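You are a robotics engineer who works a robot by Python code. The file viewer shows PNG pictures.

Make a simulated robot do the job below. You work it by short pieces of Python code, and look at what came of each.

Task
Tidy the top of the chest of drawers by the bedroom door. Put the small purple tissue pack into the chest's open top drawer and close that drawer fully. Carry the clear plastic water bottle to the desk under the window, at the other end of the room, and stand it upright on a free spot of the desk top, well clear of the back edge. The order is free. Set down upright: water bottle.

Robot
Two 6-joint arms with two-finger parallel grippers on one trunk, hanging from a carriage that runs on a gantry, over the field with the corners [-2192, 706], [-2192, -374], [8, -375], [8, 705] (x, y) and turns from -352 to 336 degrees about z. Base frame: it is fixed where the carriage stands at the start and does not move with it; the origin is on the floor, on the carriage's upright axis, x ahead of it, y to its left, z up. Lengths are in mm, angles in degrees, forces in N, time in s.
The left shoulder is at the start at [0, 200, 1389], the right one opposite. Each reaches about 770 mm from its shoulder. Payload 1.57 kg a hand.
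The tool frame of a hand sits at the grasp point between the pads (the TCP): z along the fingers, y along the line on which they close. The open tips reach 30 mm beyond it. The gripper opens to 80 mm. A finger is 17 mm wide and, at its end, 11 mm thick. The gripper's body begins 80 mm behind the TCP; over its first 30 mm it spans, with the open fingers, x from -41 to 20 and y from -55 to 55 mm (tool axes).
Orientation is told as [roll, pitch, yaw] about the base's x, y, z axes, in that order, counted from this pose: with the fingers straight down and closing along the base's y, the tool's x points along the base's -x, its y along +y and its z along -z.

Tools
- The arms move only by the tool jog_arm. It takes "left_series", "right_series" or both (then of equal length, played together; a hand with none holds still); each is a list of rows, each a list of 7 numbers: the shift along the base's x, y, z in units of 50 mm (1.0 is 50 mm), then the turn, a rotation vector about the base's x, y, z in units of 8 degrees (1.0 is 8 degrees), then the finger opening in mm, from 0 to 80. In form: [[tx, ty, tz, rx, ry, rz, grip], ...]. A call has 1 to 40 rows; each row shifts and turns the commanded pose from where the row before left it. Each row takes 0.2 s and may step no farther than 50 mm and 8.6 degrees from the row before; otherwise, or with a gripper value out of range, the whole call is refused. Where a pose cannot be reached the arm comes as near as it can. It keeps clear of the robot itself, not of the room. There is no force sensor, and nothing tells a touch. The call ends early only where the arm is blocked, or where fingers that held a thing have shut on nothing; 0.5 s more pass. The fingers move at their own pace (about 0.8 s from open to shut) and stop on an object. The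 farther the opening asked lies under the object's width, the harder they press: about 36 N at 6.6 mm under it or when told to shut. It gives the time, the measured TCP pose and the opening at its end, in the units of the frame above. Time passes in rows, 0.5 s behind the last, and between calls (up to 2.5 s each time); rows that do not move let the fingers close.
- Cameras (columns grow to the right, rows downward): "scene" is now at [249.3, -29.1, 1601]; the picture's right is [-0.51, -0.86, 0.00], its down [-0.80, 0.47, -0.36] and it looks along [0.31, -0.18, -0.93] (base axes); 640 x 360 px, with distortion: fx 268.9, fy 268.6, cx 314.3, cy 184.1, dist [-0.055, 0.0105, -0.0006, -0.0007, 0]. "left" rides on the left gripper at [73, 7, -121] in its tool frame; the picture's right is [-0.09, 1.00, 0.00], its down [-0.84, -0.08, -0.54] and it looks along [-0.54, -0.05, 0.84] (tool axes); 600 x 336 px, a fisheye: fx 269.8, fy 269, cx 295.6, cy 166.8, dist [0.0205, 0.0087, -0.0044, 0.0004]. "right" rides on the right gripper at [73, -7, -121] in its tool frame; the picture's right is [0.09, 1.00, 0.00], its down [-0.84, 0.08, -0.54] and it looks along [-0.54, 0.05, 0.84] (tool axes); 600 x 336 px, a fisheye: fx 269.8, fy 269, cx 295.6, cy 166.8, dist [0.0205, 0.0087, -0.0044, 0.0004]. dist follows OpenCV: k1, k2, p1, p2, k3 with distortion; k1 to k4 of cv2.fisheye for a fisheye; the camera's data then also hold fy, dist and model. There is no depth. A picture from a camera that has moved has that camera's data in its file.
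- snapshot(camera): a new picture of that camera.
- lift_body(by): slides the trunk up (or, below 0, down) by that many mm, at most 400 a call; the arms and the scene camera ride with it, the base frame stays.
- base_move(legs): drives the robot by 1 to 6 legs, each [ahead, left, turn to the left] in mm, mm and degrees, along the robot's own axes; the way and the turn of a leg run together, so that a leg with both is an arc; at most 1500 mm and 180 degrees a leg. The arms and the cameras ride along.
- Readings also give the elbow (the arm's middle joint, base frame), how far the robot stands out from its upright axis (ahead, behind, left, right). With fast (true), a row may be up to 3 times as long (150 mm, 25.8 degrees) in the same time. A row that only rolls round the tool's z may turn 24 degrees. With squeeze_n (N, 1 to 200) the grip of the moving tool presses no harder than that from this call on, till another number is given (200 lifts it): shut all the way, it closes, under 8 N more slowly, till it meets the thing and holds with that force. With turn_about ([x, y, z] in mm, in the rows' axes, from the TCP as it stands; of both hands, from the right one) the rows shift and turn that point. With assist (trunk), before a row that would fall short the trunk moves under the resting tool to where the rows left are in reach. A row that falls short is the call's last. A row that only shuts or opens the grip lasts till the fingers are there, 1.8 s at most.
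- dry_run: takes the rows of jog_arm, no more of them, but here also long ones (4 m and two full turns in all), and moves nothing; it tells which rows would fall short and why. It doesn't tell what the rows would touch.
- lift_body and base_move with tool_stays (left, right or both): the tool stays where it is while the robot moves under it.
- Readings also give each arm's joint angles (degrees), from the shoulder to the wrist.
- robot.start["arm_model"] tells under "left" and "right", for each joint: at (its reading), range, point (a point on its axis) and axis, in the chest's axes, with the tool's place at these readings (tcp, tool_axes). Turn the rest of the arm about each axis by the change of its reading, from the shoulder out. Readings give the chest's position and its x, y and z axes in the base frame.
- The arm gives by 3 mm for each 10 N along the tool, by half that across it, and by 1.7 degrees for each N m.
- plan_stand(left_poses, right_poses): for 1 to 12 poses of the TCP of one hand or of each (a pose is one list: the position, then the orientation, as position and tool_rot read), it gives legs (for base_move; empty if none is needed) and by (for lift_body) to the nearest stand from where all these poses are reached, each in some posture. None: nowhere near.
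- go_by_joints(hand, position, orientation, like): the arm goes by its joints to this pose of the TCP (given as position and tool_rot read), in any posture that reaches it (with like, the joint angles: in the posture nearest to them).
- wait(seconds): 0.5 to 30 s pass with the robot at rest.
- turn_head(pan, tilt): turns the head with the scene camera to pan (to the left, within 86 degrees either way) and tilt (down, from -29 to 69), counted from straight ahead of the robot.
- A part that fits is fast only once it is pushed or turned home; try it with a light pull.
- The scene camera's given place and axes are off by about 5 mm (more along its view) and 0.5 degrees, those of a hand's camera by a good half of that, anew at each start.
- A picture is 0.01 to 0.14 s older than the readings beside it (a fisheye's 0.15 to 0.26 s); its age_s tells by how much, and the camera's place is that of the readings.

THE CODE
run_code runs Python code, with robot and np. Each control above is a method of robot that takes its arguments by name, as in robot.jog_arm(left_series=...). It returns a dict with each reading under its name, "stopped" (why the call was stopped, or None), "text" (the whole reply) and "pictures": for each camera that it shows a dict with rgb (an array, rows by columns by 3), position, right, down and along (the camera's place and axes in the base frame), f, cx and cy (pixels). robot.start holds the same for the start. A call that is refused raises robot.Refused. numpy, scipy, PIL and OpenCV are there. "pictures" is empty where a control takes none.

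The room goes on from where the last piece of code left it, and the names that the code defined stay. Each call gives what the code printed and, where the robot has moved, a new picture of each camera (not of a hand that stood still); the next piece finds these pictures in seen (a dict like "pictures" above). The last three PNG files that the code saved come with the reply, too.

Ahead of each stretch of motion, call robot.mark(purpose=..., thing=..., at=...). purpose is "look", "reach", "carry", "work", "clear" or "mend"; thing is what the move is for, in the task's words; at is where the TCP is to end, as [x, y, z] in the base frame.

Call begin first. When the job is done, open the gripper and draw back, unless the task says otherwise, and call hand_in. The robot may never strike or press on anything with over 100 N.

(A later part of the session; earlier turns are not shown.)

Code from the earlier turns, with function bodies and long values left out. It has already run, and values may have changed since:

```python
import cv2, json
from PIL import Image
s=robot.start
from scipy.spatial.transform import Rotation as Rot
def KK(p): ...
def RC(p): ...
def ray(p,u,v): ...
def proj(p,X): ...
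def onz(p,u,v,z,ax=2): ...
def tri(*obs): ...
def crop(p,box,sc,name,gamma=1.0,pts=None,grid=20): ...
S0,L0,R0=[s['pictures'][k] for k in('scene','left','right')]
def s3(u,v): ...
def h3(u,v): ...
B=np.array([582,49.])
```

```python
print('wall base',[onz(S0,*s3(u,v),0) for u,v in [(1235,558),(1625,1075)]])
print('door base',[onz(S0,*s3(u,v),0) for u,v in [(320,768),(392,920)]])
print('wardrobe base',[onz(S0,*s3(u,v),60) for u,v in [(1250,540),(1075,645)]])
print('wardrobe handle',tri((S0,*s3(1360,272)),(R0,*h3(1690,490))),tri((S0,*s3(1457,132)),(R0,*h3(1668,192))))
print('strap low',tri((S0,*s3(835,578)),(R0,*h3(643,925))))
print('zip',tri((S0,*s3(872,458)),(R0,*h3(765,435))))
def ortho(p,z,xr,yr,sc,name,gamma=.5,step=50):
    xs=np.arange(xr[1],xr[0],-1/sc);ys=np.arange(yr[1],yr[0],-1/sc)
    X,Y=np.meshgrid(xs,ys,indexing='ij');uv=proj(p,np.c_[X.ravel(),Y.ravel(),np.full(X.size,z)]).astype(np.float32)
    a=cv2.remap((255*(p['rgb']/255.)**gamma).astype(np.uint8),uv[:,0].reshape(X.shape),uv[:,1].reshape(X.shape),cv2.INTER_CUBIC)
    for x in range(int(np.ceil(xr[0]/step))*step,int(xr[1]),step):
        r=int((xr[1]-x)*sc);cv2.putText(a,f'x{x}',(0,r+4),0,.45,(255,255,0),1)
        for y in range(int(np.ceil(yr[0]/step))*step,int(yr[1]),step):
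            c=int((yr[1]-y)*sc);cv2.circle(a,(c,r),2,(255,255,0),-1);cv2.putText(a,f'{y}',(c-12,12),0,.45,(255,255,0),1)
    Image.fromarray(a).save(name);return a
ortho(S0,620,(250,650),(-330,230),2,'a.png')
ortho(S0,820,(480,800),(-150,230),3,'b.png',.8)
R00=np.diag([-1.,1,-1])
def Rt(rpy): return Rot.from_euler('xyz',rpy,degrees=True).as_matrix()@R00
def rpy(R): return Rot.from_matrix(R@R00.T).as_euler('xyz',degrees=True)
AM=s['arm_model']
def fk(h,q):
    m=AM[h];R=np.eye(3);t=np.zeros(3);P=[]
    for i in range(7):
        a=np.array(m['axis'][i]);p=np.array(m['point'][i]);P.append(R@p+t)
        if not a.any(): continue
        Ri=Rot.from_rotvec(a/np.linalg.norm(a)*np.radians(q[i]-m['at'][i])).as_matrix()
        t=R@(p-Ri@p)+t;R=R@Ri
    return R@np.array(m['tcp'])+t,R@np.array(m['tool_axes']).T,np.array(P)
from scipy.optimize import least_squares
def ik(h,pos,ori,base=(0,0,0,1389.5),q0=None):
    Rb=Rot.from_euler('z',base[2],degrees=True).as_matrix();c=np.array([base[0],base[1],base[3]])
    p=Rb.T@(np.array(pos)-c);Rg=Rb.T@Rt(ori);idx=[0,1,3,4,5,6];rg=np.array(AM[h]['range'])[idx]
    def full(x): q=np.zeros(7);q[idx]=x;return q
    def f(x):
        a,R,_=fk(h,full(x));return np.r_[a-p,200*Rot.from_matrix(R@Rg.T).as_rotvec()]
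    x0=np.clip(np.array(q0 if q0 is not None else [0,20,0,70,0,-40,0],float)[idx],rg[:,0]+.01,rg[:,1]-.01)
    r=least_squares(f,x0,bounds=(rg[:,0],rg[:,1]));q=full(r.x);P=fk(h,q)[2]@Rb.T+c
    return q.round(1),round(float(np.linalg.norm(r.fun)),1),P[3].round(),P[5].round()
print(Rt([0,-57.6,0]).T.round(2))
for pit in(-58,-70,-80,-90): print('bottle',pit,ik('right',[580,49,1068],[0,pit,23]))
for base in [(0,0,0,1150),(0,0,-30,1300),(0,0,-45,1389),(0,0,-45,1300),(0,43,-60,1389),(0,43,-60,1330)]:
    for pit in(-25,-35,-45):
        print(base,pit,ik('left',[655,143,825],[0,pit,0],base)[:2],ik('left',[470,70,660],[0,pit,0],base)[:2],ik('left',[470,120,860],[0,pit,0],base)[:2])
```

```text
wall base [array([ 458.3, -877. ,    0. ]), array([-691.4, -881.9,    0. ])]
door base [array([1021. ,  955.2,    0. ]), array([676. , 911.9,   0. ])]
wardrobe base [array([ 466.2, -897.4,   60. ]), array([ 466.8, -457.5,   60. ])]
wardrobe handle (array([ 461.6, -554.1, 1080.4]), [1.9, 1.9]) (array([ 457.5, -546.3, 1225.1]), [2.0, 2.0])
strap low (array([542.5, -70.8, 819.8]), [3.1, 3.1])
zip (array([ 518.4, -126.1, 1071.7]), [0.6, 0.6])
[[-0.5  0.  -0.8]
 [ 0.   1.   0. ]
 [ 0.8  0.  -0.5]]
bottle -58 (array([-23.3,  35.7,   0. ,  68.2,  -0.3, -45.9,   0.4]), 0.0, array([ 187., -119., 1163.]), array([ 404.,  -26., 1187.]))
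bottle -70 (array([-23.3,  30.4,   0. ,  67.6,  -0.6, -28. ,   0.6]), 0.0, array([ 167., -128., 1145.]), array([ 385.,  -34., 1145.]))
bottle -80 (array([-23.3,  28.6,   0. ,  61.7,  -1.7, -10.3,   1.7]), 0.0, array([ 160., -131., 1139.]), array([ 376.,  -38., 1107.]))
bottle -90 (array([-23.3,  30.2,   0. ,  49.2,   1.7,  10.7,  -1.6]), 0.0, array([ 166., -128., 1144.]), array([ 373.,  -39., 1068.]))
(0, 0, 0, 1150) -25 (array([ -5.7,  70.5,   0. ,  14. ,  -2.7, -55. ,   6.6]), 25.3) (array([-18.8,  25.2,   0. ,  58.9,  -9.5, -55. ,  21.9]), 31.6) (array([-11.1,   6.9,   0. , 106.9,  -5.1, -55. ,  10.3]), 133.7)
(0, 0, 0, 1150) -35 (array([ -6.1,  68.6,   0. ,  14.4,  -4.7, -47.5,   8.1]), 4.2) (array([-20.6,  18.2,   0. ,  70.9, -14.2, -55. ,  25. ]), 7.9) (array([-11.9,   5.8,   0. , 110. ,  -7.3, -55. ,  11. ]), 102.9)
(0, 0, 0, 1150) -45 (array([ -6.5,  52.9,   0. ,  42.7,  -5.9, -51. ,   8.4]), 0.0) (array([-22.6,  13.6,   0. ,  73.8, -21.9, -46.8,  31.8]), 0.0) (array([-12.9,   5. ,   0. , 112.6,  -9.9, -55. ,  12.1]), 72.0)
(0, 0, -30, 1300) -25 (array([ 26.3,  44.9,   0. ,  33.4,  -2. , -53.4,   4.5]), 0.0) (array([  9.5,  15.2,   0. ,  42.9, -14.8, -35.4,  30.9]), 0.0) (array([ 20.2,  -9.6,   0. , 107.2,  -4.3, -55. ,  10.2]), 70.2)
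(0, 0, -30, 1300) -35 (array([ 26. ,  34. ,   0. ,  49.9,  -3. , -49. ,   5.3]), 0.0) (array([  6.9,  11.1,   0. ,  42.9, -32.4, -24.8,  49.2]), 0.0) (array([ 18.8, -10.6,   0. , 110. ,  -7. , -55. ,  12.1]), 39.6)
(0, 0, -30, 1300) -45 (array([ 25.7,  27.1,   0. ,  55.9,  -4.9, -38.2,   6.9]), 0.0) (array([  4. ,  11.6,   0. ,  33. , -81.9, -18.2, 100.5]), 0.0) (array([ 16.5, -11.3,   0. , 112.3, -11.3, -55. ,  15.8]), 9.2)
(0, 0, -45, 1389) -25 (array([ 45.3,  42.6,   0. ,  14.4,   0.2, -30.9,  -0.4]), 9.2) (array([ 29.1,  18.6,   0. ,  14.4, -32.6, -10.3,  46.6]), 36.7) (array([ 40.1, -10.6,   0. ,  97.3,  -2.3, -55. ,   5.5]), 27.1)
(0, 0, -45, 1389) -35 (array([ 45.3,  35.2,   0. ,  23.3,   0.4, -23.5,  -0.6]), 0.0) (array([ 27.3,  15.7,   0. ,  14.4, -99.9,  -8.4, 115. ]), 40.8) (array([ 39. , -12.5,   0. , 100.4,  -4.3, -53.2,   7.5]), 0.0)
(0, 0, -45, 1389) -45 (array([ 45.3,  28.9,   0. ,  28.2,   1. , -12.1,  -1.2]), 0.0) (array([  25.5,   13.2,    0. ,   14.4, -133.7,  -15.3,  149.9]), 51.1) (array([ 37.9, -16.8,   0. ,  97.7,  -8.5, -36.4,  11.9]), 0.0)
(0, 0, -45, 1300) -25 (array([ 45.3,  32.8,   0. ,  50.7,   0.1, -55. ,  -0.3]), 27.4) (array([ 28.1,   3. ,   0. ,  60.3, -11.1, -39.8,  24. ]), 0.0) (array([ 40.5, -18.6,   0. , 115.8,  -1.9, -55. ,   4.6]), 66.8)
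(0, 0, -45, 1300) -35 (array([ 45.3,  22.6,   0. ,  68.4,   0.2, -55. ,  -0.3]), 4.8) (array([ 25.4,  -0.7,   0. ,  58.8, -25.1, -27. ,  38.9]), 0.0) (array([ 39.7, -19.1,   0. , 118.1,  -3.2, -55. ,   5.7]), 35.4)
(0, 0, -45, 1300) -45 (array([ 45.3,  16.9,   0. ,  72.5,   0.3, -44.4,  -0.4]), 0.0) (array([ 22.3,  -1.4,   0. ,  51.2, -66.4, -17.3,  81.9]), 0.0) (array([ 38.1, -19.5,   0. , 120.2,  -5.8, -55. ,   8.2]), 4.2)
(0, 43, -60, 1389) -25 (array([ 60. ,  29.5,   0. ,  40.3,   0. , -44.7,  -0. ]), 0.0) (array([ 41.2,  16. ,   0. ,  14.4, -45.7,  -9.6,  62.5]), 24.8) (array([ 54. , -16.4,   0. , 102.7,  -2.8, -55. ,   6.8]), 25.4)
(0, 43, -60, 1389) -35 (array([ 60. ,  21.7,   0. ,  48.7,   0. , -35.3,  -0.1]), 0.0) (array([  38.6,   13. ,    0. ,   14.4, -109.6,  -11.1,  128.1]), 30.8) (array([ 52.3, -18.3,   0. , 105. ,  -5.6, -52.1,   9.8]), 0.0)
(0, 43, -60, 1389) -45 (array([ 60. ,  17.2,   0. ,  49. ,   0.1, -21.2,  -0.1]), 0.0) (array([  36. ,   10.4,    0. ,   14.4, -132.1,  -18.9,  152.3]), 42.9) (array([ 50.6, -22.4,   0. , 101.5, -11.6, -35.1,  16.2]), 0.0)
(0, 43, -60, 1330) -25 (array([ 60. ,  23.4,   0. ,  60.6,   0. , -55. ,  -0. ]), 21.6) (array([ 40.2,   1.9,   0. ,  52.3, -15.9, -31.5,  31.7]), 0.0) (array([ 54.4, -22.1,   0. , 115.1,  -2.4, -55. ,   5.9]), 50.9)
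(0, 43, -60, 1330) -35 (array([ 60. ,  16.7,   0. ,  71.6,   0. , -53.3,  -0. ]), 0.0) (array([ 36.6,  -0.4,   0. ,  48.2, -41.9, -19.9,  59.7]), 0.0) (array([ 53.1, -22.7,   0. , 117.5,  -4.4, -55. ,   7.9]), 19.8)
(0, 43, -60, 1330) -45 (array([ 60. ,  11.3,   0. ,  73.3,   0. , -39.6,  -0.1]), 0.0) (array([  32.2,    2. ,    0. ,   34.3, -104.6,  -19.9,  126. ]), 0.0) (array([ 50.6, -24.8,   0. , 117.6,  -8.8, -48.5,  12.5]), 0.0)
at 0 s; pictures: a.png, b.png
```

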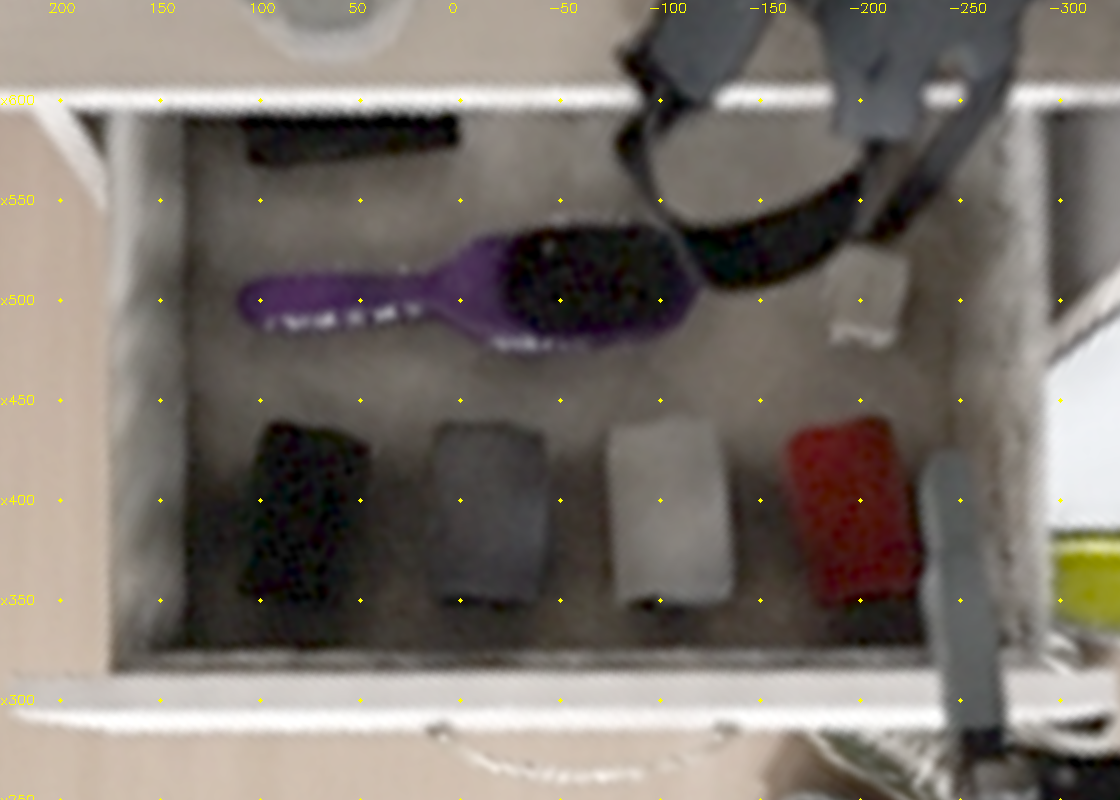

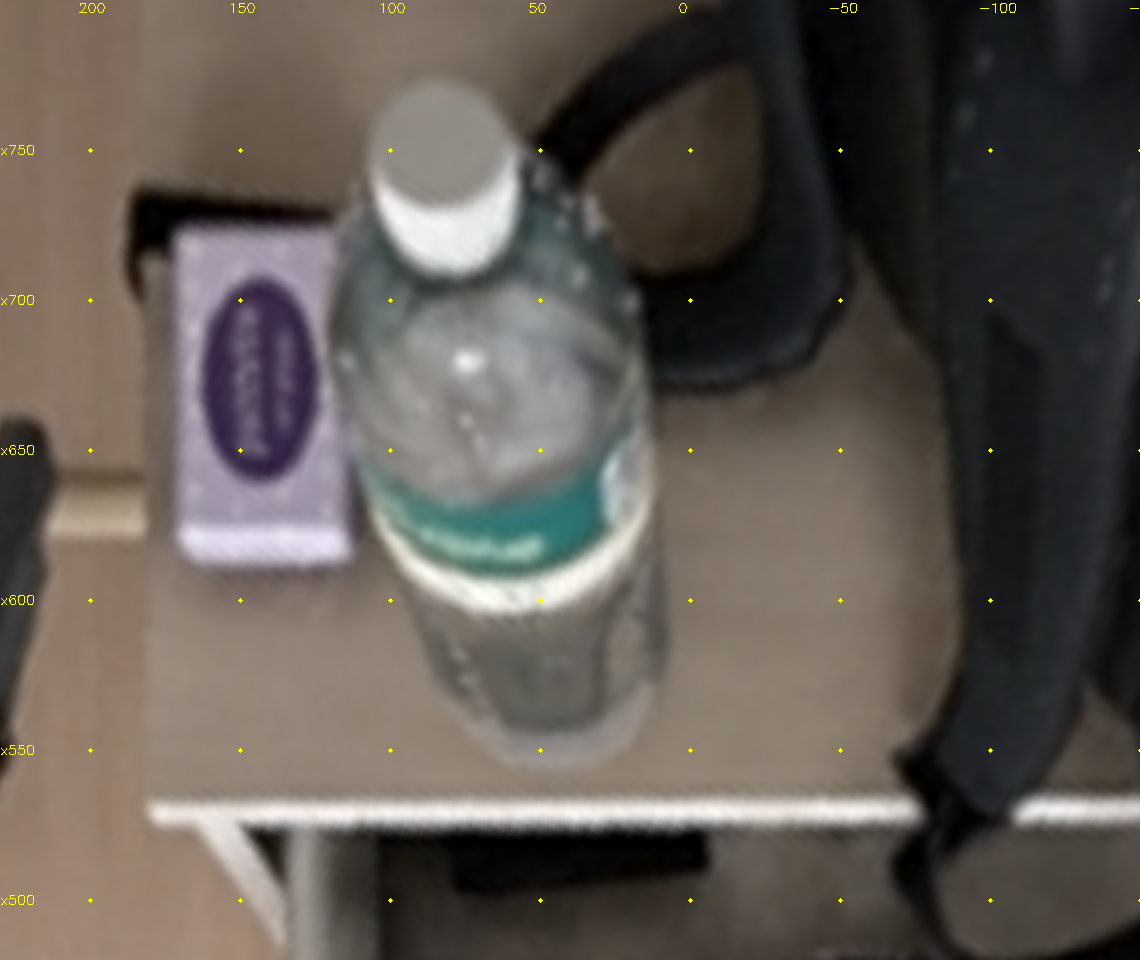

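```python
from scipy.interpolate import PchipInterpolator
st=dict(s)
def upd(r):
    global st
    st.update({k:v for k,v in r.items() if k!='pictures'}); return r
def show(r): print(r['text']); 
def pose(h): return np.array(st[h+'_position'],float),Rt(st[h+'_tool_rot'])
def path(h,wps,grip,v=35.,w=6.,n=None,start=None):
    """smooth rows through waypoints [(pos,rpy or None)], peak step about v mm / w deg"""
    p0,R0_=start if start is not None else pose(h)
    P=[p0];V=[np.zeros(3)]
    for p,o in wps:
        P.append(np.array(p,float));V.append(V[-1] if o is None else Rot.from_matrix(Rt(o)@R0_.T).as_rotvec())
    P=np.array(P);V=np.array(V)
    d=np.maximum(np.linalg.norm(np.diff(P,axis=0),axis=1)/v,np.degrees(np.linalg.norm(np.diff(V,axis=0),axis=1))/w)+1e-6
    t=np.r_[0,np.cumsum(d)];T=t[-1]
    if n is None: n=int(np.ceil(T))+3
    k=np.arange(n)+.5;wt=np.minimum(1,np.minimum(k,n-k)/3.);u=np.r_[0,np.cumsum(wt)]/wt.sum()*T
    PP=PchipInterpolator(t,P)(u);RR=Rot.from_rotvec(PchipInterpolator(t,V)(u))
    g=np.full(n,grip,float) if np.isscalar(grip) else np.interp(u[1:],t,grip)
    return [[*map(float,(PP[i+1]-PP[i])/50),*map(float,np.degrees((RR[i+1]*RR[i].inv()).as_rotvec())/8),float(g[i])] for i in range(n)]
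rows=path('right',[((420,-50,1066),(0,-67,19)),((497,14,1070),(0,-70,23))],80)
d=robot.dry_run(right_series=rows);print(len(rows),d['text'])
```

```text
12 every row is in reach
at 0 s; pictures: scene
```

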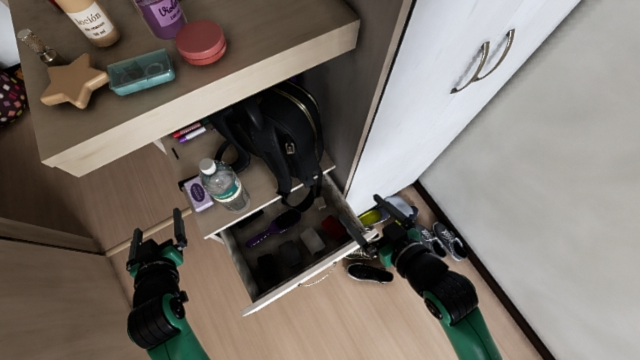

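```python
robot.mark(purpose='reach',thing='water bottle',at=[580,49,1070])
r=upd(robot.jog_arm(right_series=rows));show(r)
print(r['pictures'].keys())
```

```text
time_s: 3.0
left_position: [519.7, 199.0, 1039.5]
left_tool_rot: [0.0, -57.6, 0.0]
left_opening: 80.0
left_joint angles: [0.0, 12.8, 0.0, 99.7, 0.0, -55.0, 0.0]
left_elbow: [101.4, 197.9, 1101.9]
right_position: [496.4, 12.8, 1071.7]
right_tool_rot: [0.7, -70.0, 22.5]
right_opening: 79.8
right_joint angles: [-23.3, 12.1, 0.0, 97.5, -0.2, -39.7, 0.4]
right_elbow: [89.8, -162.3, 1101.1]
right joints allow a turn about the tool's z of: [170.0, -170.0]
trunk travel left (down, up): [-548.0, 88.0]
robot x, y, heading: [0.0, -1.0, -0.0]
stands out: [550.0, 94.0, 263.0, 283.0]
chest position: [1.1, 0.1, 1389.5]
chest axes: [[1.0, 0.0, 0.0], [0.0, 1.0, 0.0], [0.0, 0.0, 1.0]]
head pan, tilt: [-30.6, 68.8]
dict_keys([])
at 3 s; pictures: scene, right
```

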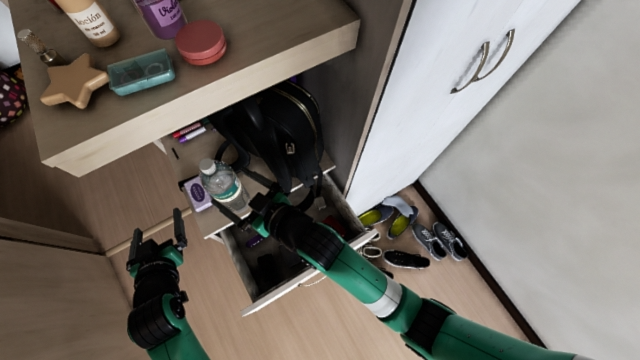

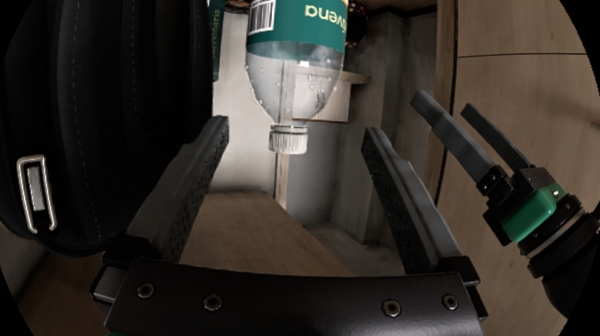

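```python
R1=seen['right'];S1=seen['scene']
crop(R1,(250,105,330,170),10,'a.png',1,grid=10,pts=[[580,49,1080],[580,49,1058]])
print(tri((R1,288,151),(L0,132,218.5)),tri((R1,289,127),(L0,130,195)))
print(tri((R1,288,151),(L0,132,218.5),(R0,*h3(487,410))))
print(R1['position'])
p,R=pose('right');print(proj(R1,[p+R@[0,40,30],p+R@[0,-40,30],p]))
```

```text
(array([ 581.5,   46.3, 1080.6]), [1.2, 1.2]) (array([ 582.9,   46.1, 1059.6]), [1.4, 1.4])
(array([ 577.4,   48.7, 1080.4]), [3.9, 1.9, 3.8])
[ 371.3  -47.9 1043.5]
[[357.6 141.7]
 [231.7 131.3]
 [295.2 161.2]]
at 3 s; pictures: a.png
```

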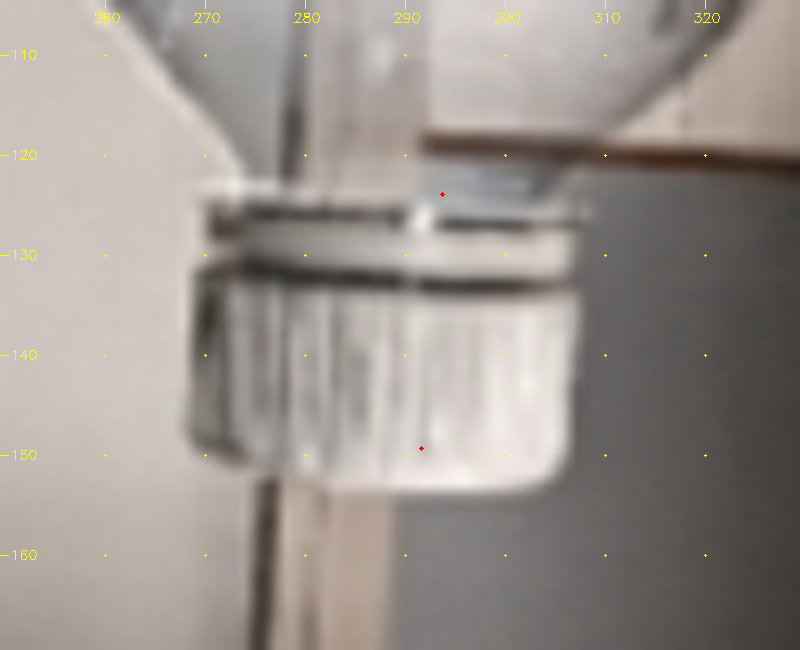

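```python
robot.mark(purpose='reach',thing='water bottle',at=[582,46,1070])
rows=path('right',[((582,46,1070),(0,-70,23))],[80,56],v=22)
rows+=[[0,0,0,0,0,0,0]]
r=upd(robot.jog_arm(right_series=rows,squeeze_n=30));show(r)
```

```text
time_s: 6.3
left_position: [519.7, 198.9, 1039.5]
left_tool_rot: [0.0, -57.6, 0.0]
left_opening: 80.0
left_joint angles: [0.0, 12.9, 0.0, 99.7, 0.0, -55.0, 0.0]
left_elbow: [101.4, 197.9, 1101.9]
right_position: [581.9, 45.5, 1067.2]
right_tool_rot: [-0.5, -70.0, 23.2]
right_opening: 30.2
right_joint angles: [-23.0, 30.7, 0.0, 67.4, -0.8, -28.1, 0.7]
right_elbow: [168.6, -127.6, 1146.3]
right joints allow a turn about the tool's z of: [170.0, -170.0]
trunk travel left (down, up): [-548.0, 88.0]
robot x, y, heading: [0.0, -1.0, -0.0]
stands out: [621.0, 94.0, 263.0, 282.0]
chest position: [1.1, 0.1, 1389.5]
chest axes: [[1.0, 0.0, 0.0], [0.0, 1.0, 0.0], [0.0, 0.0, 1.0]]
head pan, tilt: [-30.6, 68.8]
at 6 s; pictures: scene, right
```

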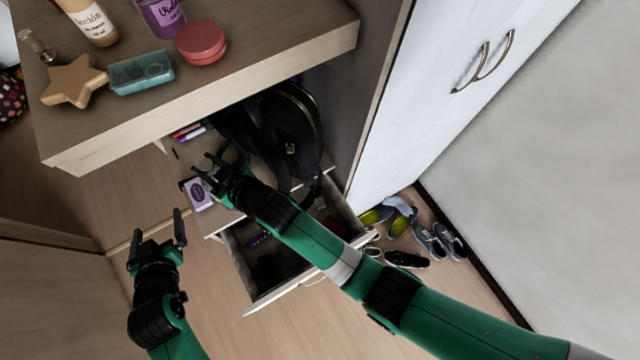

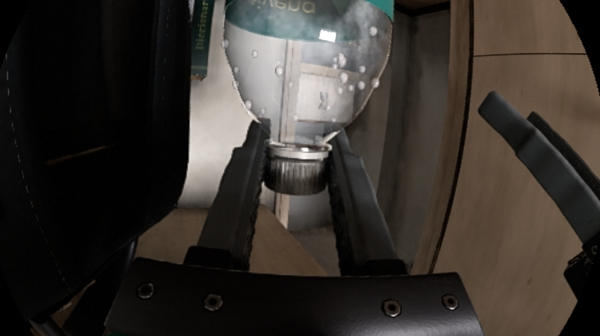

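```python
R2=seen['right']
for p in [(330,-200,1130),(350,-200,1130),(320,-200,1110)]: print(p,ik('right',p,[0,-70,0]))
poses=[((660,143,822),(0,-28,0)),((615,143,900),(0,-33,0)),((630,143,870),(0,-28,0)),((500,90,860),(0,-30,-35)),((410,-40,800),(0,-28,-80)),((402,-45,700),(0,-28,-80)),((400,-40,840),(0,-30,-70)),((235,60,830),(0,-30,-20)),((235,60,760),(0,-35,-10)),((520,60,760),(0,-50,-10))]
for base in [(0,0,-35,1290),(0,0,-45,1320),(0,40,-45,1320),(0,80,-45,1330),(0,60,-55,1345),(0,120,-55,1345)]:
    print(base)
    q=None
    for p,o in poses:
        a=ik('left',p,o,base,q);q=a[0];print('   ',p,o,a[0],a[1])
```

```text
(330, -200, 1130) (array([  0.2, -24.8,   0. , 147. ,   0.3, -51. ,  -0.2]), 7.2, array([ -97., -199., 1100.]), array([ 120., -200., 1198.]))
(350, -200, 1130) (array([  0.2, -20.2,   0. , 145.8,   0.2, -55. ,  -0.2]), 2.5, array([ -73., -199., 1094.]), array([ 137., -200., 1204.]))
(320, -200, 1110) (array([  0.2, -28.5,   0. , 146.2,   0.3, -47.7,  -0.3]), 0.0, array([-115., -199., 1107.]), array([ 109., -200., 1187.]))
(0, 0, -35, 1290)
    (660, 143, 822) (0, -28, 0) [ 32.3  38.2   0.   45.5  -1.5 -55.    3.2] 8.5
    (615, 143, 900) (0, -33, 0) [ 32.1  14.8   0.   87.6  -1.8 -55.    3.1] 59.0
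    (630, 143, 870) (0, -28, 0) [ 32.2  23.6   0.   71.2  -1.5 -55.    3.1] 54.2
    (500, 90, 860) (0, -30, -35) [ 30.1  -6.5   0.  104.9  15.2 -55.  -31.3] 68.6
    (410, -40, 800) (0, -28, -80) [ 10.2  -6.8   0.   94.5  23.8 -55.  -59.4] 69.5
    (402, -45, 700) (0, -28, -80) [ 12.6   6.2   0.   65.   28.1 -55.  -69.9] 16.6
    (400, -40, 840) (0, -30, -70) [  7.9 -13.1   0.  107.7  20.2 -55.  -44.9] 69.9
    (235, 60, 830) (0, -30, -20) [-16.1 -47.1   0.  133.4 -13.1 -55.   33.9] 29.0
    (235, 60, 760) (0, -35, -10) [-34.8 -39.4   0.  114.3 -30.6 -55.   71.3] 28.9
    (520, 60, 760) (0, -50, -10) [ 17.7  -1.8   0.   79.8 -11.7 -28.7  15. ] 0.0
(0, 0, -45, 1320)
    (660, 143, 822) (0, -28, 0) [ 45.3  30.7   0.   52.8   0.1 -55.   -0.3] 3.8
    (615, 143, 900) (0, -33, 0) [ 45.3   9.7   0.   90.3   0.2 -55.   -0.3] 48.8
    (630, 143, 870) (0, -28, 0) [ 45.3  17.7   0.   75.6   0.1 -55.   -0.3] 45.1
    (500, 90, 860) (0, -30, -35) [ 44.1 -10.3   0.  104.7  17.1 -55.  -36.5] 57.9
    (410, -40, 800) (0, -28, -80) [ 22.3 -10.6   0.   94.   24.5 -55.  -63.1] 57.6
    (402, -45, 700) (0, -28, -80) [ 25.9   3.3   0.   63.3  29.8 -55.  -75.6] 4.3
    (400, -40, 840) (0, -30, -70) [ 19.9 -17.3   0.  107.5  21.1 -55.  -48.4] 57.1
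    (235, 60, 830) (0, -30, -20) [-15.5 -49.2   0.  129.1 -17.7 -55.   46.1] 23.2
    (235, 60, 760) (0, -35, -10) [-34.6 -40.6   0.  108.4 -32.5 -55.   83.9] 33.3
    (520, 60, 760) (0, -50, -10) [ 31.2  -5.3   0.   75.6  -8.2 -20.6  10.1] 0.0
(0, 40, -45, 1320)
    (660, 143, 822) (0, -28, 0) [ 39.7  31.2   0.   52.1  -3.  -55.    6.4] 3.1
    (615, 143, 900) (0, -33, 0) [ 39.1  10.2   0.   89.7  -3.6 -55.    6.4] 48.9
    (630, 143, 870) (0, -28, 0) [ 39.5  18.2   0.   74.9  -3.  -55.    6.1] 44.9
    (500, 90, 860) (0, -30, -35) [ 36.6  -9.    0.  104.2  13.8 -55.  -28.6] 52.7
    (410, -40, 800) (0, -28, -80) [ 16.   -6.2   0.   90.3  23.3 -55.  -56.8] 50.3
    (402, -45, 700) (0, -28, -80) [ 18.3   6.9   0.   59.6  28.4 -52.4 -68. ] 0.0
    (400, -40, 840) (0, -30, -70) [ 13.1 -12.9   0.  104.2  19.  -55.  -41.4] 51.5
    (235, 60, 830) (0, -30, -20) [-22.5 -44.5   0.  126.1 -18.9 -55.   52.3] 38.2
    (235, 60, 760) (0, -35, -10) [-36.9 -35.5   0.  105.4 -32.5 -55.   84.7] 41.3
    (520, 60, 760) (0, -50, -10) [ 21.4  -2.9   0.   73.  -27.  -23.3  33.9] 0.0
(0, 80, -45, 1330)
    (660, 143, 822) (0, -28, 0) [ 34.3  33.6   0.   45.9  -6.3 -52.1  13.4] 0.0
    (615, 143, 900) (0, -33, 0) [ 33.   12.1   0.   85.9  -7.5 -55.   13.2] 44.4
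    (630, 143, 870) (0, -28, 0) [ 33.8  20.9   0.   69.9  -6.2 -55.   12.8] 38.8
    (500, 90, 860) (0, -30, -35) [ 29.4  -6.1   0.  100.5  10.5 -55.  -21.2] 44.4
    (410, -40, 800) (0, -28, -80) [ 10.5   0.3   0.   82.7  22.2 -55.  -52. ] 38.5
    (402, -45, 700) (0, -28, -80) [ 11.2  13.5   0.   47.   29.1 -44.2 -64.4] 0.0
    (400, -40, 840) (0, -30, -70) [  7.2  -6.8   0.   97.6  17.  -55.  -35.8] 42.6
    (235, 60, 830) (0, -30, -20) [-29.7 -37.9   0.  119.9 -21.7 -55.   59.8] 48.2
    (235, 60, 760) (0, -35, -10) [-40.5 -28.4   0.   98.2 -34.  -55.   88.5] 45.8
    (520, 60, 760) (0, -50, -10) [ 12.9   2.1   0.   64.6 -43.  -25.   54.9] 0.0
(0, 60, -55, 1345)
    (660, 143, 822) (0, -28, 0) [ 50.4  26.4   0.   55.1  -2.7 -53.6   5.7] 0.0
    (615, 143, 900) (0, -33, 0) [ 49.8   6.4   0.   91.2  -3.2 -55.    5.7] 39.5
    (630, 143, 870) (0, -28, 0) [ 50.2  14.1   0.   77.2  -2.6 -55.    5.5] 36.2
    (500, 90, 860) (0, -30, -35) [ 47.7 -11.6   0.  103.4  14.5 -55.  -30.5] 41.4
    (410, -40, 800) (0, -28, -80) [ 25.6  -7.7   0.   88.5  23.7 -55.  -57.9] 37.4
    (402, -45, 700) (0, -28, -80) [ 27.3   5.6   0.   53.8  31.1 -45.9 -71.6] 0.0
    (400, -40, 840) (0, -30, -70) [ 22.4 -14.7   0.  102.7  19.1 -55.  -41.9] 38.5
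    (235, 60, 830) (0, -30, -20) [-21.9 -44.1   0.  121.1 -21.4 -55.   63.4] 41.8
    (235, 60, 760) (0, -35, -10) [-35.6 -33.9   0.   98.8 -32.9 -55.   94.8] 47.6
    (520, 60, 760) (0, -50, -10) [ 30.6  -4.4   0.   67.6 -38.4 -17.8  46.4] 0.0
(0, 120, -55, 1345)
    (660, 143, 822) (0, -28, 0) [ 41.8  29.1   0.   50.4  -7.8 -52.3  16.4] 0.0
    (615, 143, 900) (0, -33, 0) [ 40.2   8.5   0.   88.3  -9.2 -55.   16.4] 40.6
    (630, 143, 870) (0, -28, 0) [ 41.2  16.6   0.   73.6  -7.6 -55.   15.7] 36.0
    (500, 90, 860) (0, -30, -35) [ 35.7  -8.1   0.  101.    8.6 -55.  -17.4] 35.9
    (410, -40, 800) (0, -28, -80) [ 16.5   0.3   0.   81.2  21.  -55.  -48.4] 27.3
    (402, -45, 700) (0, -28, -80) [ 16.4  14.2   0.   41.2  30.5 -37.7 -62.9] 0.0
    (400, -40, 840) (0, -30, -70) [ 12.7  -6.7   0.   96.1  15.1 -55.  -31.4] 32.3
    (235, 60, 830) (0, -30, -20) [-28.3 -35.5   0.  115.1 -23.7 -55.   69.1] 55.8
    (235, 60, 760) (0, -35, -10) [-37.7 -24.9   0.   91.8 -34.5 -55.   96.3] 53.4
    (520, 60, 760) (0, -50, -10) [ 17.3   1.9   0.   60.4 -54.5 -26.   70.2] 0.0
at 6 s; pictures: none, as the robot has not moved
```

```python
poses=[((610,143,890),(0,-45,0)),((645,143,850),(0,-36,0)),((660,143,822),(0,-35,0)),((650,143,860),(0,-37,0)),((520,90,860),(0,-42,-35)),((400,-50,810),(0,-40,-82)),((395,-60,760),(0,-35,-85)),((395,-60,690),(0,-35,-85)),((390,-30,830),(0,-42,-80)),((240,-20,830),(0,-45,-55)),((230,-30,750),(0,-45,-45)),((380,-30,750),(0,-50,-35)),((520,-30,750),(0,-55,-30))]
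for base in [(0,0,-40,1310),(0,60,-45,1320),(0,80,-50,1335),(0,100,-45,1310)]:
    print(base)
    q=None
    for p,o in poses:
        a=ik('left',p,o,base,q);q=a[0];print('   ',p,o,a[0],a[1],a[2])
```

```text
(0, 0, -40, 1310)
    (610, 143, 890) (0, -45, 0) [ 38.3   8.9   0.   93.9  -1.5 -55.    2. ] 11.4 [ 208.  151. 1016.]
    (645, 143, 850) (0, -36, 0) [ 38.5  21.9   0.   71.2  -1.  -55.    1.7] 10.0 [ 272.  149. 1042.]
    (660, 143, 822) (0, -35, 0) [ 38.6  27.8   0.   57.7  -1.  -50.6   1.8] 0.0 [ 299.  149. 1058.]
    (650, 143, 860) (0, -37, 0) [ 38.5  22.1   0.   72.4  -1.1 -55.    1.7] 11.4 [ 273.  149. 1042.]
    (520, 90, 860) (0, -42, -35) [ 42.1  -5.1   0.  101.   27.  -55.  -42.3] 31.7 [ 135.  153. 1005.]
    (400, -50, 810) (0, -40, -82) [ 19.6 -10.1   0.   94.5  37.2 -55.  -70.9] 50.9 [ 109.  160. 1006.]
    (395, -60, 760) (0, -35, -85) [ 17.5  -3.3   0.   80.2  34.8 -55.  -74.7] 36.2 [ 143.  147. 1006.]
    (395, -60, 690) (0, -35, -85) [ 21.7   8.5   0.   53.1  40.7 -53.9 -89.1] 0.0 [ 202.  128. 1015.]
    (390, -30, 830) (0, -42, -80) [ 22.  -16.    0.  102.8  37.9 -55.  -70. ] 57.1 [  79.  169. 1010.]
    (240, -20, 830) (0, -45, -55) [-24.3 -42.1   0.  122.1 -11.3 -35.9  15.8] 0.0 [  51.  314. 1063.]
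    (230, -30, 750) (0, -45, -45) [-58.7 -31.6   0.   97.8 -50.  -48.   82.4] 0.0 [ 148.  282. 1035.]
    (380, -30, 750) (0, -50, -35) [  2.8 -19.    0.   87.3  -5.5 -18.4   6.6] 0.0 [  75.  194. 1013.]
    (520, -30, 750) (0, -55, -30) [ 18.6   3.3   0.   61.5  35.3 -12.3 -39.7] 0.0 [ 176.  134. 1009.]
(0, 60, -45, 1320)
    (610, 143, 890) (0, -45, 0) [ 34.6   7.5   0.   94.   -8.8 -55.   12.2] 9.2 [ 213.  188. 1024.]
    (645, 143, 850) (0, -36, 0) [ 36.2  20.3   0.   71.9  -6.3 -55.   10.6] 7.9 [ 276.  180. 1048.]
    (660, 143, 822) (0, -35, 0) [ 36.5  26.1   0.   58.2  -6.4 -49.8  11.1] 0.0 [ 303.  177. 1063.]
    (650, 143, 860) (0, -37, 0) [ 36.2  20.5   0.   73.1  -6.4 -55.   10.5] 9.4 [ 277.  180. 1048.]
    (520, 90, 860) (0, -42, -35) [ 38.   -5.4   0.  101.7  21.4 -55.  -32.7] 18.5 [ 146.  201. 1015.]
    (400, -50, 810) (0, -40, -82) [ 16.6  -5.7   0.   90.   35.6 -55.  -64.2] 32.0 [ 144.  200. 1015.]
    (395, -60, 760) (0, -35, -85) [ 14.6   1.6   0.   74.9  33.3 -55.  -67.7] 17.4 [ 177.  180. 1018.]
    (395, -60, 690) (0, -35, -85) [ 16.3  12.6   0.   44.   43.2 -44.2 -84.8] 0.0 [ 228.  154. 1032.]
    (390, -30, 830) (0, -42, -80) [ 18.8 -12.    0.   99.   36.3 -55.  -63.1] 37.3 [ 114.  215. 1017.]
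    (240, -20, 830) (0, -45, -55) [-40.2 -33.4   0.  116.9 -29.3 -46.6  43.4] 0.0 [ 130.  339. 1049.]
    (230, -30, 750) (0, -45, -45) [-56.2 -22.5   0.   90.7 -49.  -51.2  82.4] 0.0 [ 158.  284. 1027.]
    (380, -30, 750) (0, -50, -35) [ -8.5 -13.6   0.   80.4 -38.6 -23.   48.4] 0.0 [ 118.  232. 1018.]
    (520, -30, 750) (0, -55, -30) [ 12.6   7.2   0.   53.3 -19.2  -5.9  20.5] 0.0 [ 201.  163. 1024.]
(0, 80, -50, 1335)
    (610, 143, 890) (0, -45, 0) [ 37.7   6.1   0.   93.7 -10.5 -55.   14.6] 3.8 [ 217.  194. 1037.]
    (645, 143, 850) (0, -36, 0) [ 39.7  18.7   0.   72.2  -7.3 -55.   12.5] 2.5 [ 280.  185. 1059.]
    (660, 143, 822) (0, -35, 0) [ 40.2  24.4   0.   57.3  -7.6 -47.4  13.2] 0.0 [ 306.  182. 1073.]
    (650, 143, 860) (0, -37, 0) [ 39.8  18.8   0.   73.4  -7.4 -55.   12.3] 4.2 [ 280.  185. 1059.]
    (520, 90, 860) (0, -42, -35) [ 41.6  -6.2   0.  100.9  20.8 -55.  -31.9] 10.6 [ 153.  208. 1030.]
    (400, -50, 810) (0, -40, -82) [ 20.2  -5.1   0.   87.5  35.7 -55.  -64.1] 22.3 [ 158.  205. 1030.]
    (395, -60, 760) (0, -35, -85) [ 18.1   2.6   0.   71.9  33.5 -55.  -67.5] 6.9 [ 193.  183. 1034.]
    (395, -60, 690) (0, -35, -85) [ 18.8  15.2   0.   34.6  48.6 -38.1 -90. ] 0.0 [ 248.  150. 1051.]
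    (390, -30, 830) (0, -42, -80) [ 22.3 -11.5   0.   96.6  36.5 -55.  -63.2] 27.7 [ 128.  221. 1031.]
    (240, -20, 830) (0, -45, -55) [-42.4 -31.3   0.  112.3 -35.1 -48.3  53.5] 0.0 [ 158.  337. 1059.]
    (230, -30, 750) (0, -45, -45) [-55.7 -19.3   0.   84.5 -51.2 -52.3  88.7] 0.0 [ 171.  274. 1038.]
    (380, -30, 750) (0, -50, -35) [ -8.3 -12.    0.   74.8 -50.5 -23.2  63.6] 0.0 [ 137.  234. 1032.]
    (520, -30, 750) (0, -55, -30) [ 14.8   8.9   0.   46.2 -87.1  -4.2  90. ] 0.0 [ 218.  162. 1041.]
(0, 100, -45, 1310)
    (610, 143, 890) (0, -45, 0) [ 27.9   8.7   0.   93.1 -14.2 -55.   19.7] 15.6 [ 217.  218. 1016.]
    (645, 143, 850) (0, -36, 0) [ 30.4  21.6   0.   70.9 -10.3 -55.   17.4] 13.1 [ 279.  205. 1041.]
    (660, 143, 822) (0, -35, 0) [ 30.9  27.6   0.   58.1 -10.2 -52.   18. ] 0.0 [ 306.  200. 1057.]
    (650, 143, 860) (0, -37, 0) [ 30.5  21.8   0.   72.1 -10.5 -55.   17.2] 14.5 [ 280.  205. 1041.]
    (520, 90, 860) (0, -42, -35) [ 29.8  -3.8   0.  102.5  15.3 -55.  -23. ] 17.3 [ 154.  238. 1006.]
    (400, -50, 810) (0, -40, -82) [ 10.5  -1.4   0.   88.2  32.9 -55.  -57. ] 26.6 [ 163.  226. 1006.]
    (395, -60, 760) (0, -35, -85) [  8.6   6.    0.   72.8  30.8 -55.  -60.5] 12.5 [ 193.  203. 1012.]
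    (395, -60, 690) (0, -35, -85) [  9.6  16.3   0.   41.2  41.6 -41.1 -77.7] 0.0 [ 237.  173. 1029.]
    (390, -30, 830) (0, -42, -80) [ 12.2  -7.8   0.   97.8  33.3 -55.  -55.4] 31.3 [ 134.  246. 1005.]
    (240, -20, 830) (0, -45, -55) [-41.7 -26.2   0.  116.  -27.8 -52.8  41.2] 0.0 [ 135.  345. 1023.]
    (230, -30, 750) (0, -45, -45) [-53.5 -16.6   0.   89.5 -45.8 -52.4  75.8] 0.0 [ 149.  295. 1010.]
    (380, -30, 750) (0, -50, -35) [-15.4  -8.6   0.   78.8 -41.5 -29.7  54.6] 0.0 [ 135.  252. 1005.]
    (520, -30, 750) (0, -55, -30) [  5.8  11.1   0.   50.7 -46.4 -10.4  51.2] 0.0 [ 212.  183. 1019.]
at 6 s; pictures: none, as the robot has not moved
```

```python
for base in [(0,150,-50,1340),(0,130,-55,1345)]:
    print(base)
    q=None
    for p,o in [((545,165,950),(0,-50,0))]+poses:
        a=ik('left',p,o,base,q);q=a[0];print('   ',p,o,a[0],a[1],a[2])
for b in [(0,0,0,1389),(0,75,-25,1389),(0,150,-50,1389)]: print(ik('left',(545,165,950),(0,-50,0),b))
rr=path('right',[((578,44,1092),None),((540,28,1108),(0,-70,23)),((440,-40,1110),(0,-70,19)),((350,-200,1110),(0,-70,0))],0,v=28)
ll=path('left',[((545,165,950),(0,-50,0))],80,n=len(rr))
d=robot.dry_run(left_series=ll,right_series=rr);print(len(rr),d['text'])
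if 'every row' in d['text']:
    robot.mark(purpose='carry',thing='water bottle',at=[350,-200,1110])
    r=upd(robot.jog_arm(left_series=ll,right_series=rr));show(r)
```

```text
(0, 150, -50, 1340)
    (545, 165, 950) (0, -50, 0) [ 24.7  -7.    0.  113.2 -22.  -55.   28. ] 23.0 [ 149.  280. 1035.]
    (610, 143, 890) (0, -45, 0) [ 25.8  10.2   0.   86.7 -20.5 -55.   29.3] 5.3 [ 232.  243. 1048.]
    (645, 143, 850) (0, -36, 0) [ 29.4  23.4   0.   64.2 -14.8 -54.3  25.7] 0.0 [ 294.  225. 1075.]
    (660, 143, 822) (0, -35, 0) [ 30.3  30.2   0.   45.9 -16.2 -43.9  28.1] 0.0 [ 324.  217. 1095.]
    (650, 143, 860) (0, -37, 0) [ 29.5  23.5   0.   65.8 -14.9 -55.   25.3] 0.2 [ 295.  225. 1075.]
    (520, 90, 860) (0, -42, -35) [ 27.3  -1.2   0.   97.1  10.  -54.9 -15. ] 0.0 [ 178.  268. 1036.]
    (400, -50, 810) (0, -40, -82) [ 10.5   5.3   0.   77.7  31.8 -55.  -54.4] 3.0 [ 200.  239. 1041.]
    (395, -60, 760) (0, -35, -85) [  7.7  12.9   0.   58.1  31.4 -48.4 -59.2] 0.0 [ 227.  211. 1052.]
    (395, -60, 690) (0, -35, -85) [  6.6  27.3   0.   14.4  58.1 -24.5 -91.4] 16.8 [ 275.  162. 1086.]
    (390, -30, 830) (0, -42, -80) [ 11.8  -1.6   0.   88.3  32.1 -55.  -52.4] 9.1 [ 172.  263. 1036.]
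    (240, -20, 830) (0, -45, -55) [-41.4 -18.3   0.  103.5 -32.6 -51.2  49.3] 0.0 [ 154.  342. 1042.]
    (230, -30, 750) (0, -45, -45) [-50.2  -6.7   0.   72.7 -50.3 -49.   83.9] 0.0 [ 153.  280. 1035.]
    (380, -30, 750) (0, -50, -35) [-17.7   0.6   0.   60.5 -58.7 -28.9  77.6] 0.0 [ 167.  244. 1037.]
    (520, -30, 750) (0, -55, -30) [   4.1   27.     0.    14.4 -132.8  -17.2  143.5] 6.8 [ 269.  158. 1085.]
(0, 130, -55, 1345)
    (545, 165, 950) (0, -50, 0) [ 35.5 -10.6   0.  117.  -17.2 -55.   21.8] 16.6 [ 142.  252. 1041.]
    (610, 143, 890) (0, -45, 0) [ 35.7   6.2   0.   91.6 -16.5 -55.   23.4] 2.4 [ 226.  223. 1047.]
    (645, 143, 850) (0, -36, 0) [ 38.8  18.8   0.   70.4 -11.6 -54.8  20. ] 0.0 [ 288.  208. 1069.]
    (660, 143, 822) (0, -35, 0) [ 39.6  24.6   0.   54.4 -12.3 -45.7  21.4] 0.0 [ 315.  203. 1084.]
    (650, 143, 860) (0, -37, 0) [ 38.9  18.8   0.   71.8 -11.7 -55.   19.7] 1.3 [ 288.  209. 1069.]
    (520, 90, 860) (0, -42, -35) [ 38.7  -5.3   0.  100.   15.1 -55.  -22.8] 0.8 [ 169.  243. 1040.]
    (400, -50, 810) (0, -40, -82) [ 19.2  -0.7   0.   82.8  33.7 -55.  -58.6] 7.6 [ 188.  227. 1042.]
    (395, -60, 760) (0, -35, -85) [ 16.4   6.6   0.   65.5  32.2 -51.2 -62.2] 0.0 [ 217.  202. 1048.]
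    (395, -60, 690) (0, -35, -85) [  15.9   24.6    0.    14.4   63.1  -26.7 -100.6] 5.8 [ 285.  146. 1083.]
    (390, -30, 830) (0, -42, -80) [ 20.9  -7.4   0.   92.6  34.4 -55.  -57.3] 12.9 [ 159.  248. 1040.]
    (240, -20, 830) (0, -45, -55) [-41.3 -24.1   0.  106.1 -36.7 -51.3  56.8] 0.0 [ 174.  337. 1055.]
    (230, -30, 750) (0, -45, -45) [-50.8 -11.7   0.   75.9 -51.8 -51.8  89.9] 0.0 [ 171.  272. 1042.]
    (380, -30, 750) (0, -50, -35) [-11.8  -5.6   0.   65.9 -59.8 -27.8  78.3] 0.0 [ 165.  241. 1040.]
    (520, -30, 750) (0, -55, -30) [  12.2   17.1    0.    29.3 -126.6  -13.1  134.8] 0.0 [ 252.  162. 1065.]
(array([ -5.3,  20.6,   0. ,  72. ,  -6. , -42.9,   7.8]), 0.0, array([ 137.,  187., 1117.]), array([ 373.,  165., 1095.]))
(array([  7.5,   6. ,   0. ,  92.9, -17.1, -51.5,  22.3]), 0.0, array([ 146.,  236., 1091.]), array([ 373.,  165., 1095.]))
(array([ 23. ,  -4.8,   0. , 104.6, -24.9, -55. ,  32.8]), 2.9, array([ 160.,  275., 1084.]), array([ 371.,  167., 1092.]))
17 every row is in reach
time_s: 10.2
left_position: [546.0, 165.8, 950.4]
left_tool_rot: [-0.1, -50.2, 0.1]
left_opening: 80.0
left_joint angles: [-5.2, 20.5, 0.0, 72.1, -5.8, -42.5, 7.6]
left_elbow: [136.8, 187.8, 1115.2]
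right_position: [349.0, -197.7, 1112.0]
right_tool_rot: [-0.3, -70.2, 0.5]
right_opening: 30.2
right_joint angles: [-0.2, -21.5, 0.0, 142.6, 0.0, -50.9, -0.1]
right_elbow: [-81.1, -199.8, 1096.5]
left joints allow a turn about the tool's z of: [180.0, -160.0]
right joints allow a turn about the tool's z of: [170.0, -170.0]
trunk travel left (down, up): [-548.0, 88.0]
robot x, y, heading: [0.0, -1.0, -0.0]
stands out: [574.0, 141.0, 268.0, 263.0]
chest position: [1.0, 0.1, 1389.5]
chest axes: [[1.0, 0.0, -0.0001], [0.0, 1.0, 0.0], [0.0001, 0.0, 1.0]]
head pan, tilt: [-30.6, 68.8]
at 10 s; pictures: scene, right, left
```

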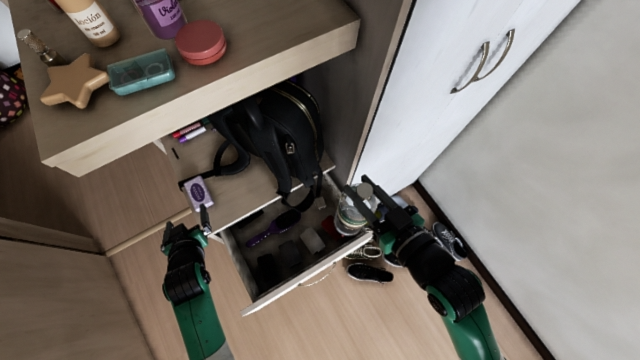

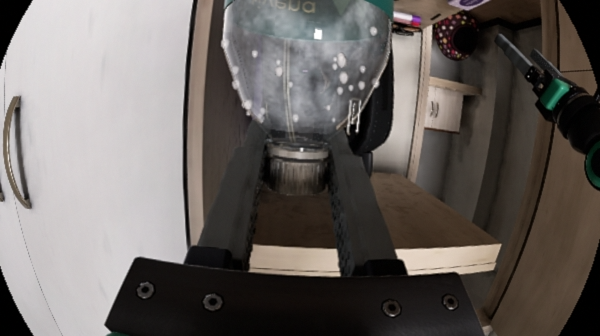

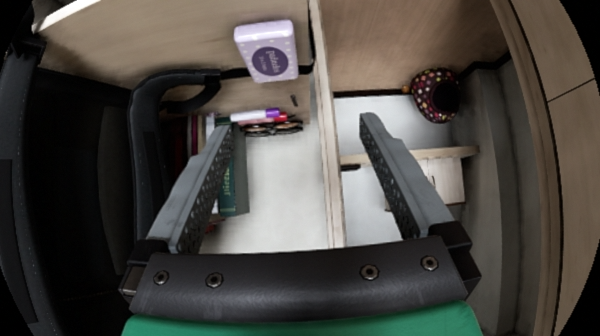

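```python
L1=seen['left'];S2=seen['scene']
robot.mark(purpose='reach',thing='purple tissue pack',at=[660,143,822])
r=upd(robot.base_move(legs=[[0,115,-52]],tool_stays='left'));print(r['stopped'],r['robot x, y, heading'],r['left_position'],r['left_tool_rot'])
if not r['stopped']:
    r=upd(robot.lift_body(by=-54))
show(r)
crop(L1,(210,0,340,110),8,'a.png',1,grid=10)
```

```text
None [9.3, 102.2, -51.6] [544.5, 167.7, 950.7] [-0.3, -50.3, 0.3]
time_s: 23.0
left_position: [545.0, 169.0, 896.6]
left_tool_rot: [-0.3, -50.3, 0.3]
left_opening: 80.0
left_joint angles: [36.8, -10.6, 0.0, 110.9, -14.5, -51.8, 18.9]
left_elbow: [141.6, 230.7, 1033.5]
right_position: [68.9, -297.2, 1058.8]
right_tool_rot: [-0.3, -70.3, -51.2]
right_opening: 30.2
right_joint angles: [-0.3, -21.5, 0.0, 142.5, -0.1, -50.8, 0.0]
right_elbow: [-196.4, 36.6, 1038.8]
trunk travel left (down, up): [-494.0, 142.0]
robot x, y, heading: [9.3, 102.2, -51.6]
stands out: [381.0, 141.0, 518.0, 263.0]
chest position: [8.6, 99.8, 1335.3]
chest axes: [[0.6196, -0.7849, -0.0001], [0.7849, 0.6196, 0.0], [0.0, -0.0001, 1.0]]
head pan, tilt: [-30.6, 68.8]
at 23 s; pictures: scene, right, left, a.png
```

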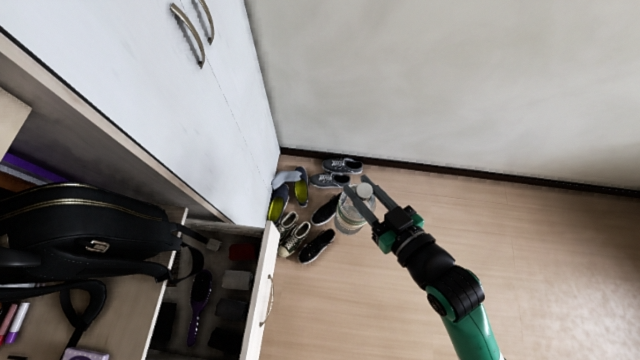

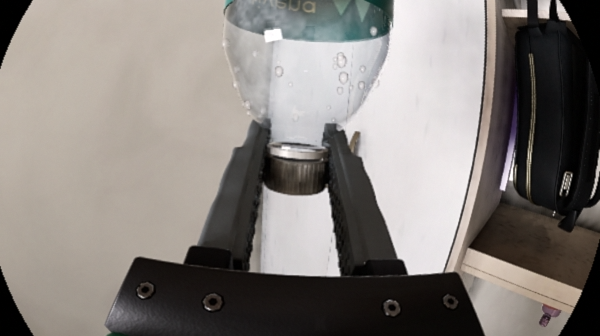

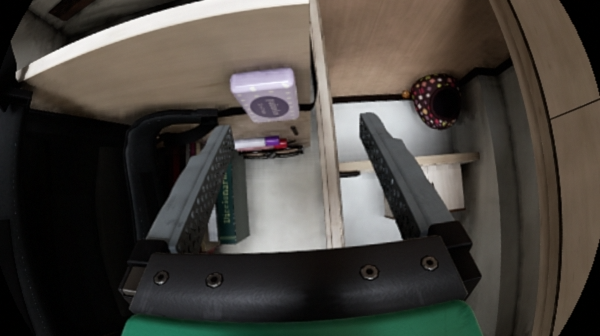

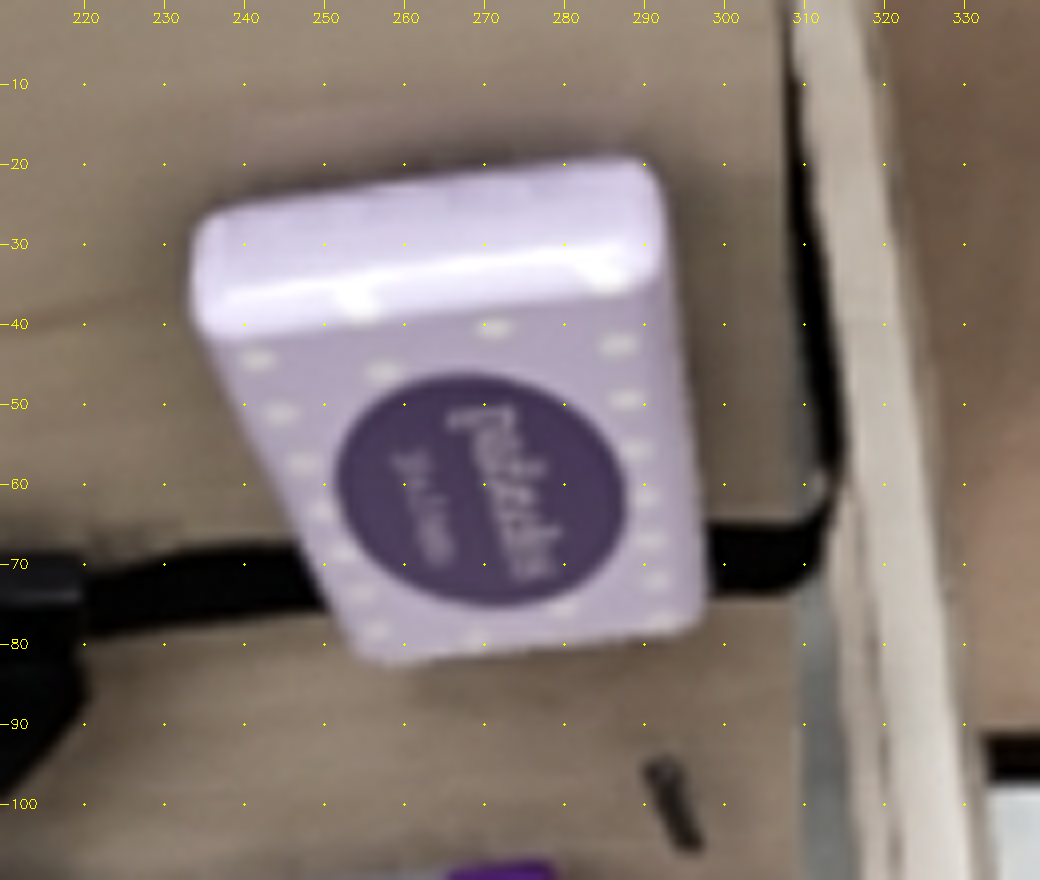

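```python
L2=seen['left'];S3=seen['scene']
print(S3['position'],L1['position'],L2['position'])
A=[ortho(p,z,(600,750),(90,200),3,'t.png',1,step=25) for z in (822,) for p in (L1,L2,S2)]
B_=[ortho(p,z,(520,850),(90,200),3,'t.png',1,step=25) for z in (800,) for p in (L1,L2,S2)]
Image.fromarray(np.hstack(A)).save('a.png');Image.fromarray(np.hstack(B_)).save('b.png')
crop(S3,(120,195,300,360),6,'c.png',.5)
```

```text
[ 139.8 -113.7 1547.3] [405.8 172.7 970.9] [403.3 176.  917.3]
at 23 s; pictures: a.png, b.png, c.png
```

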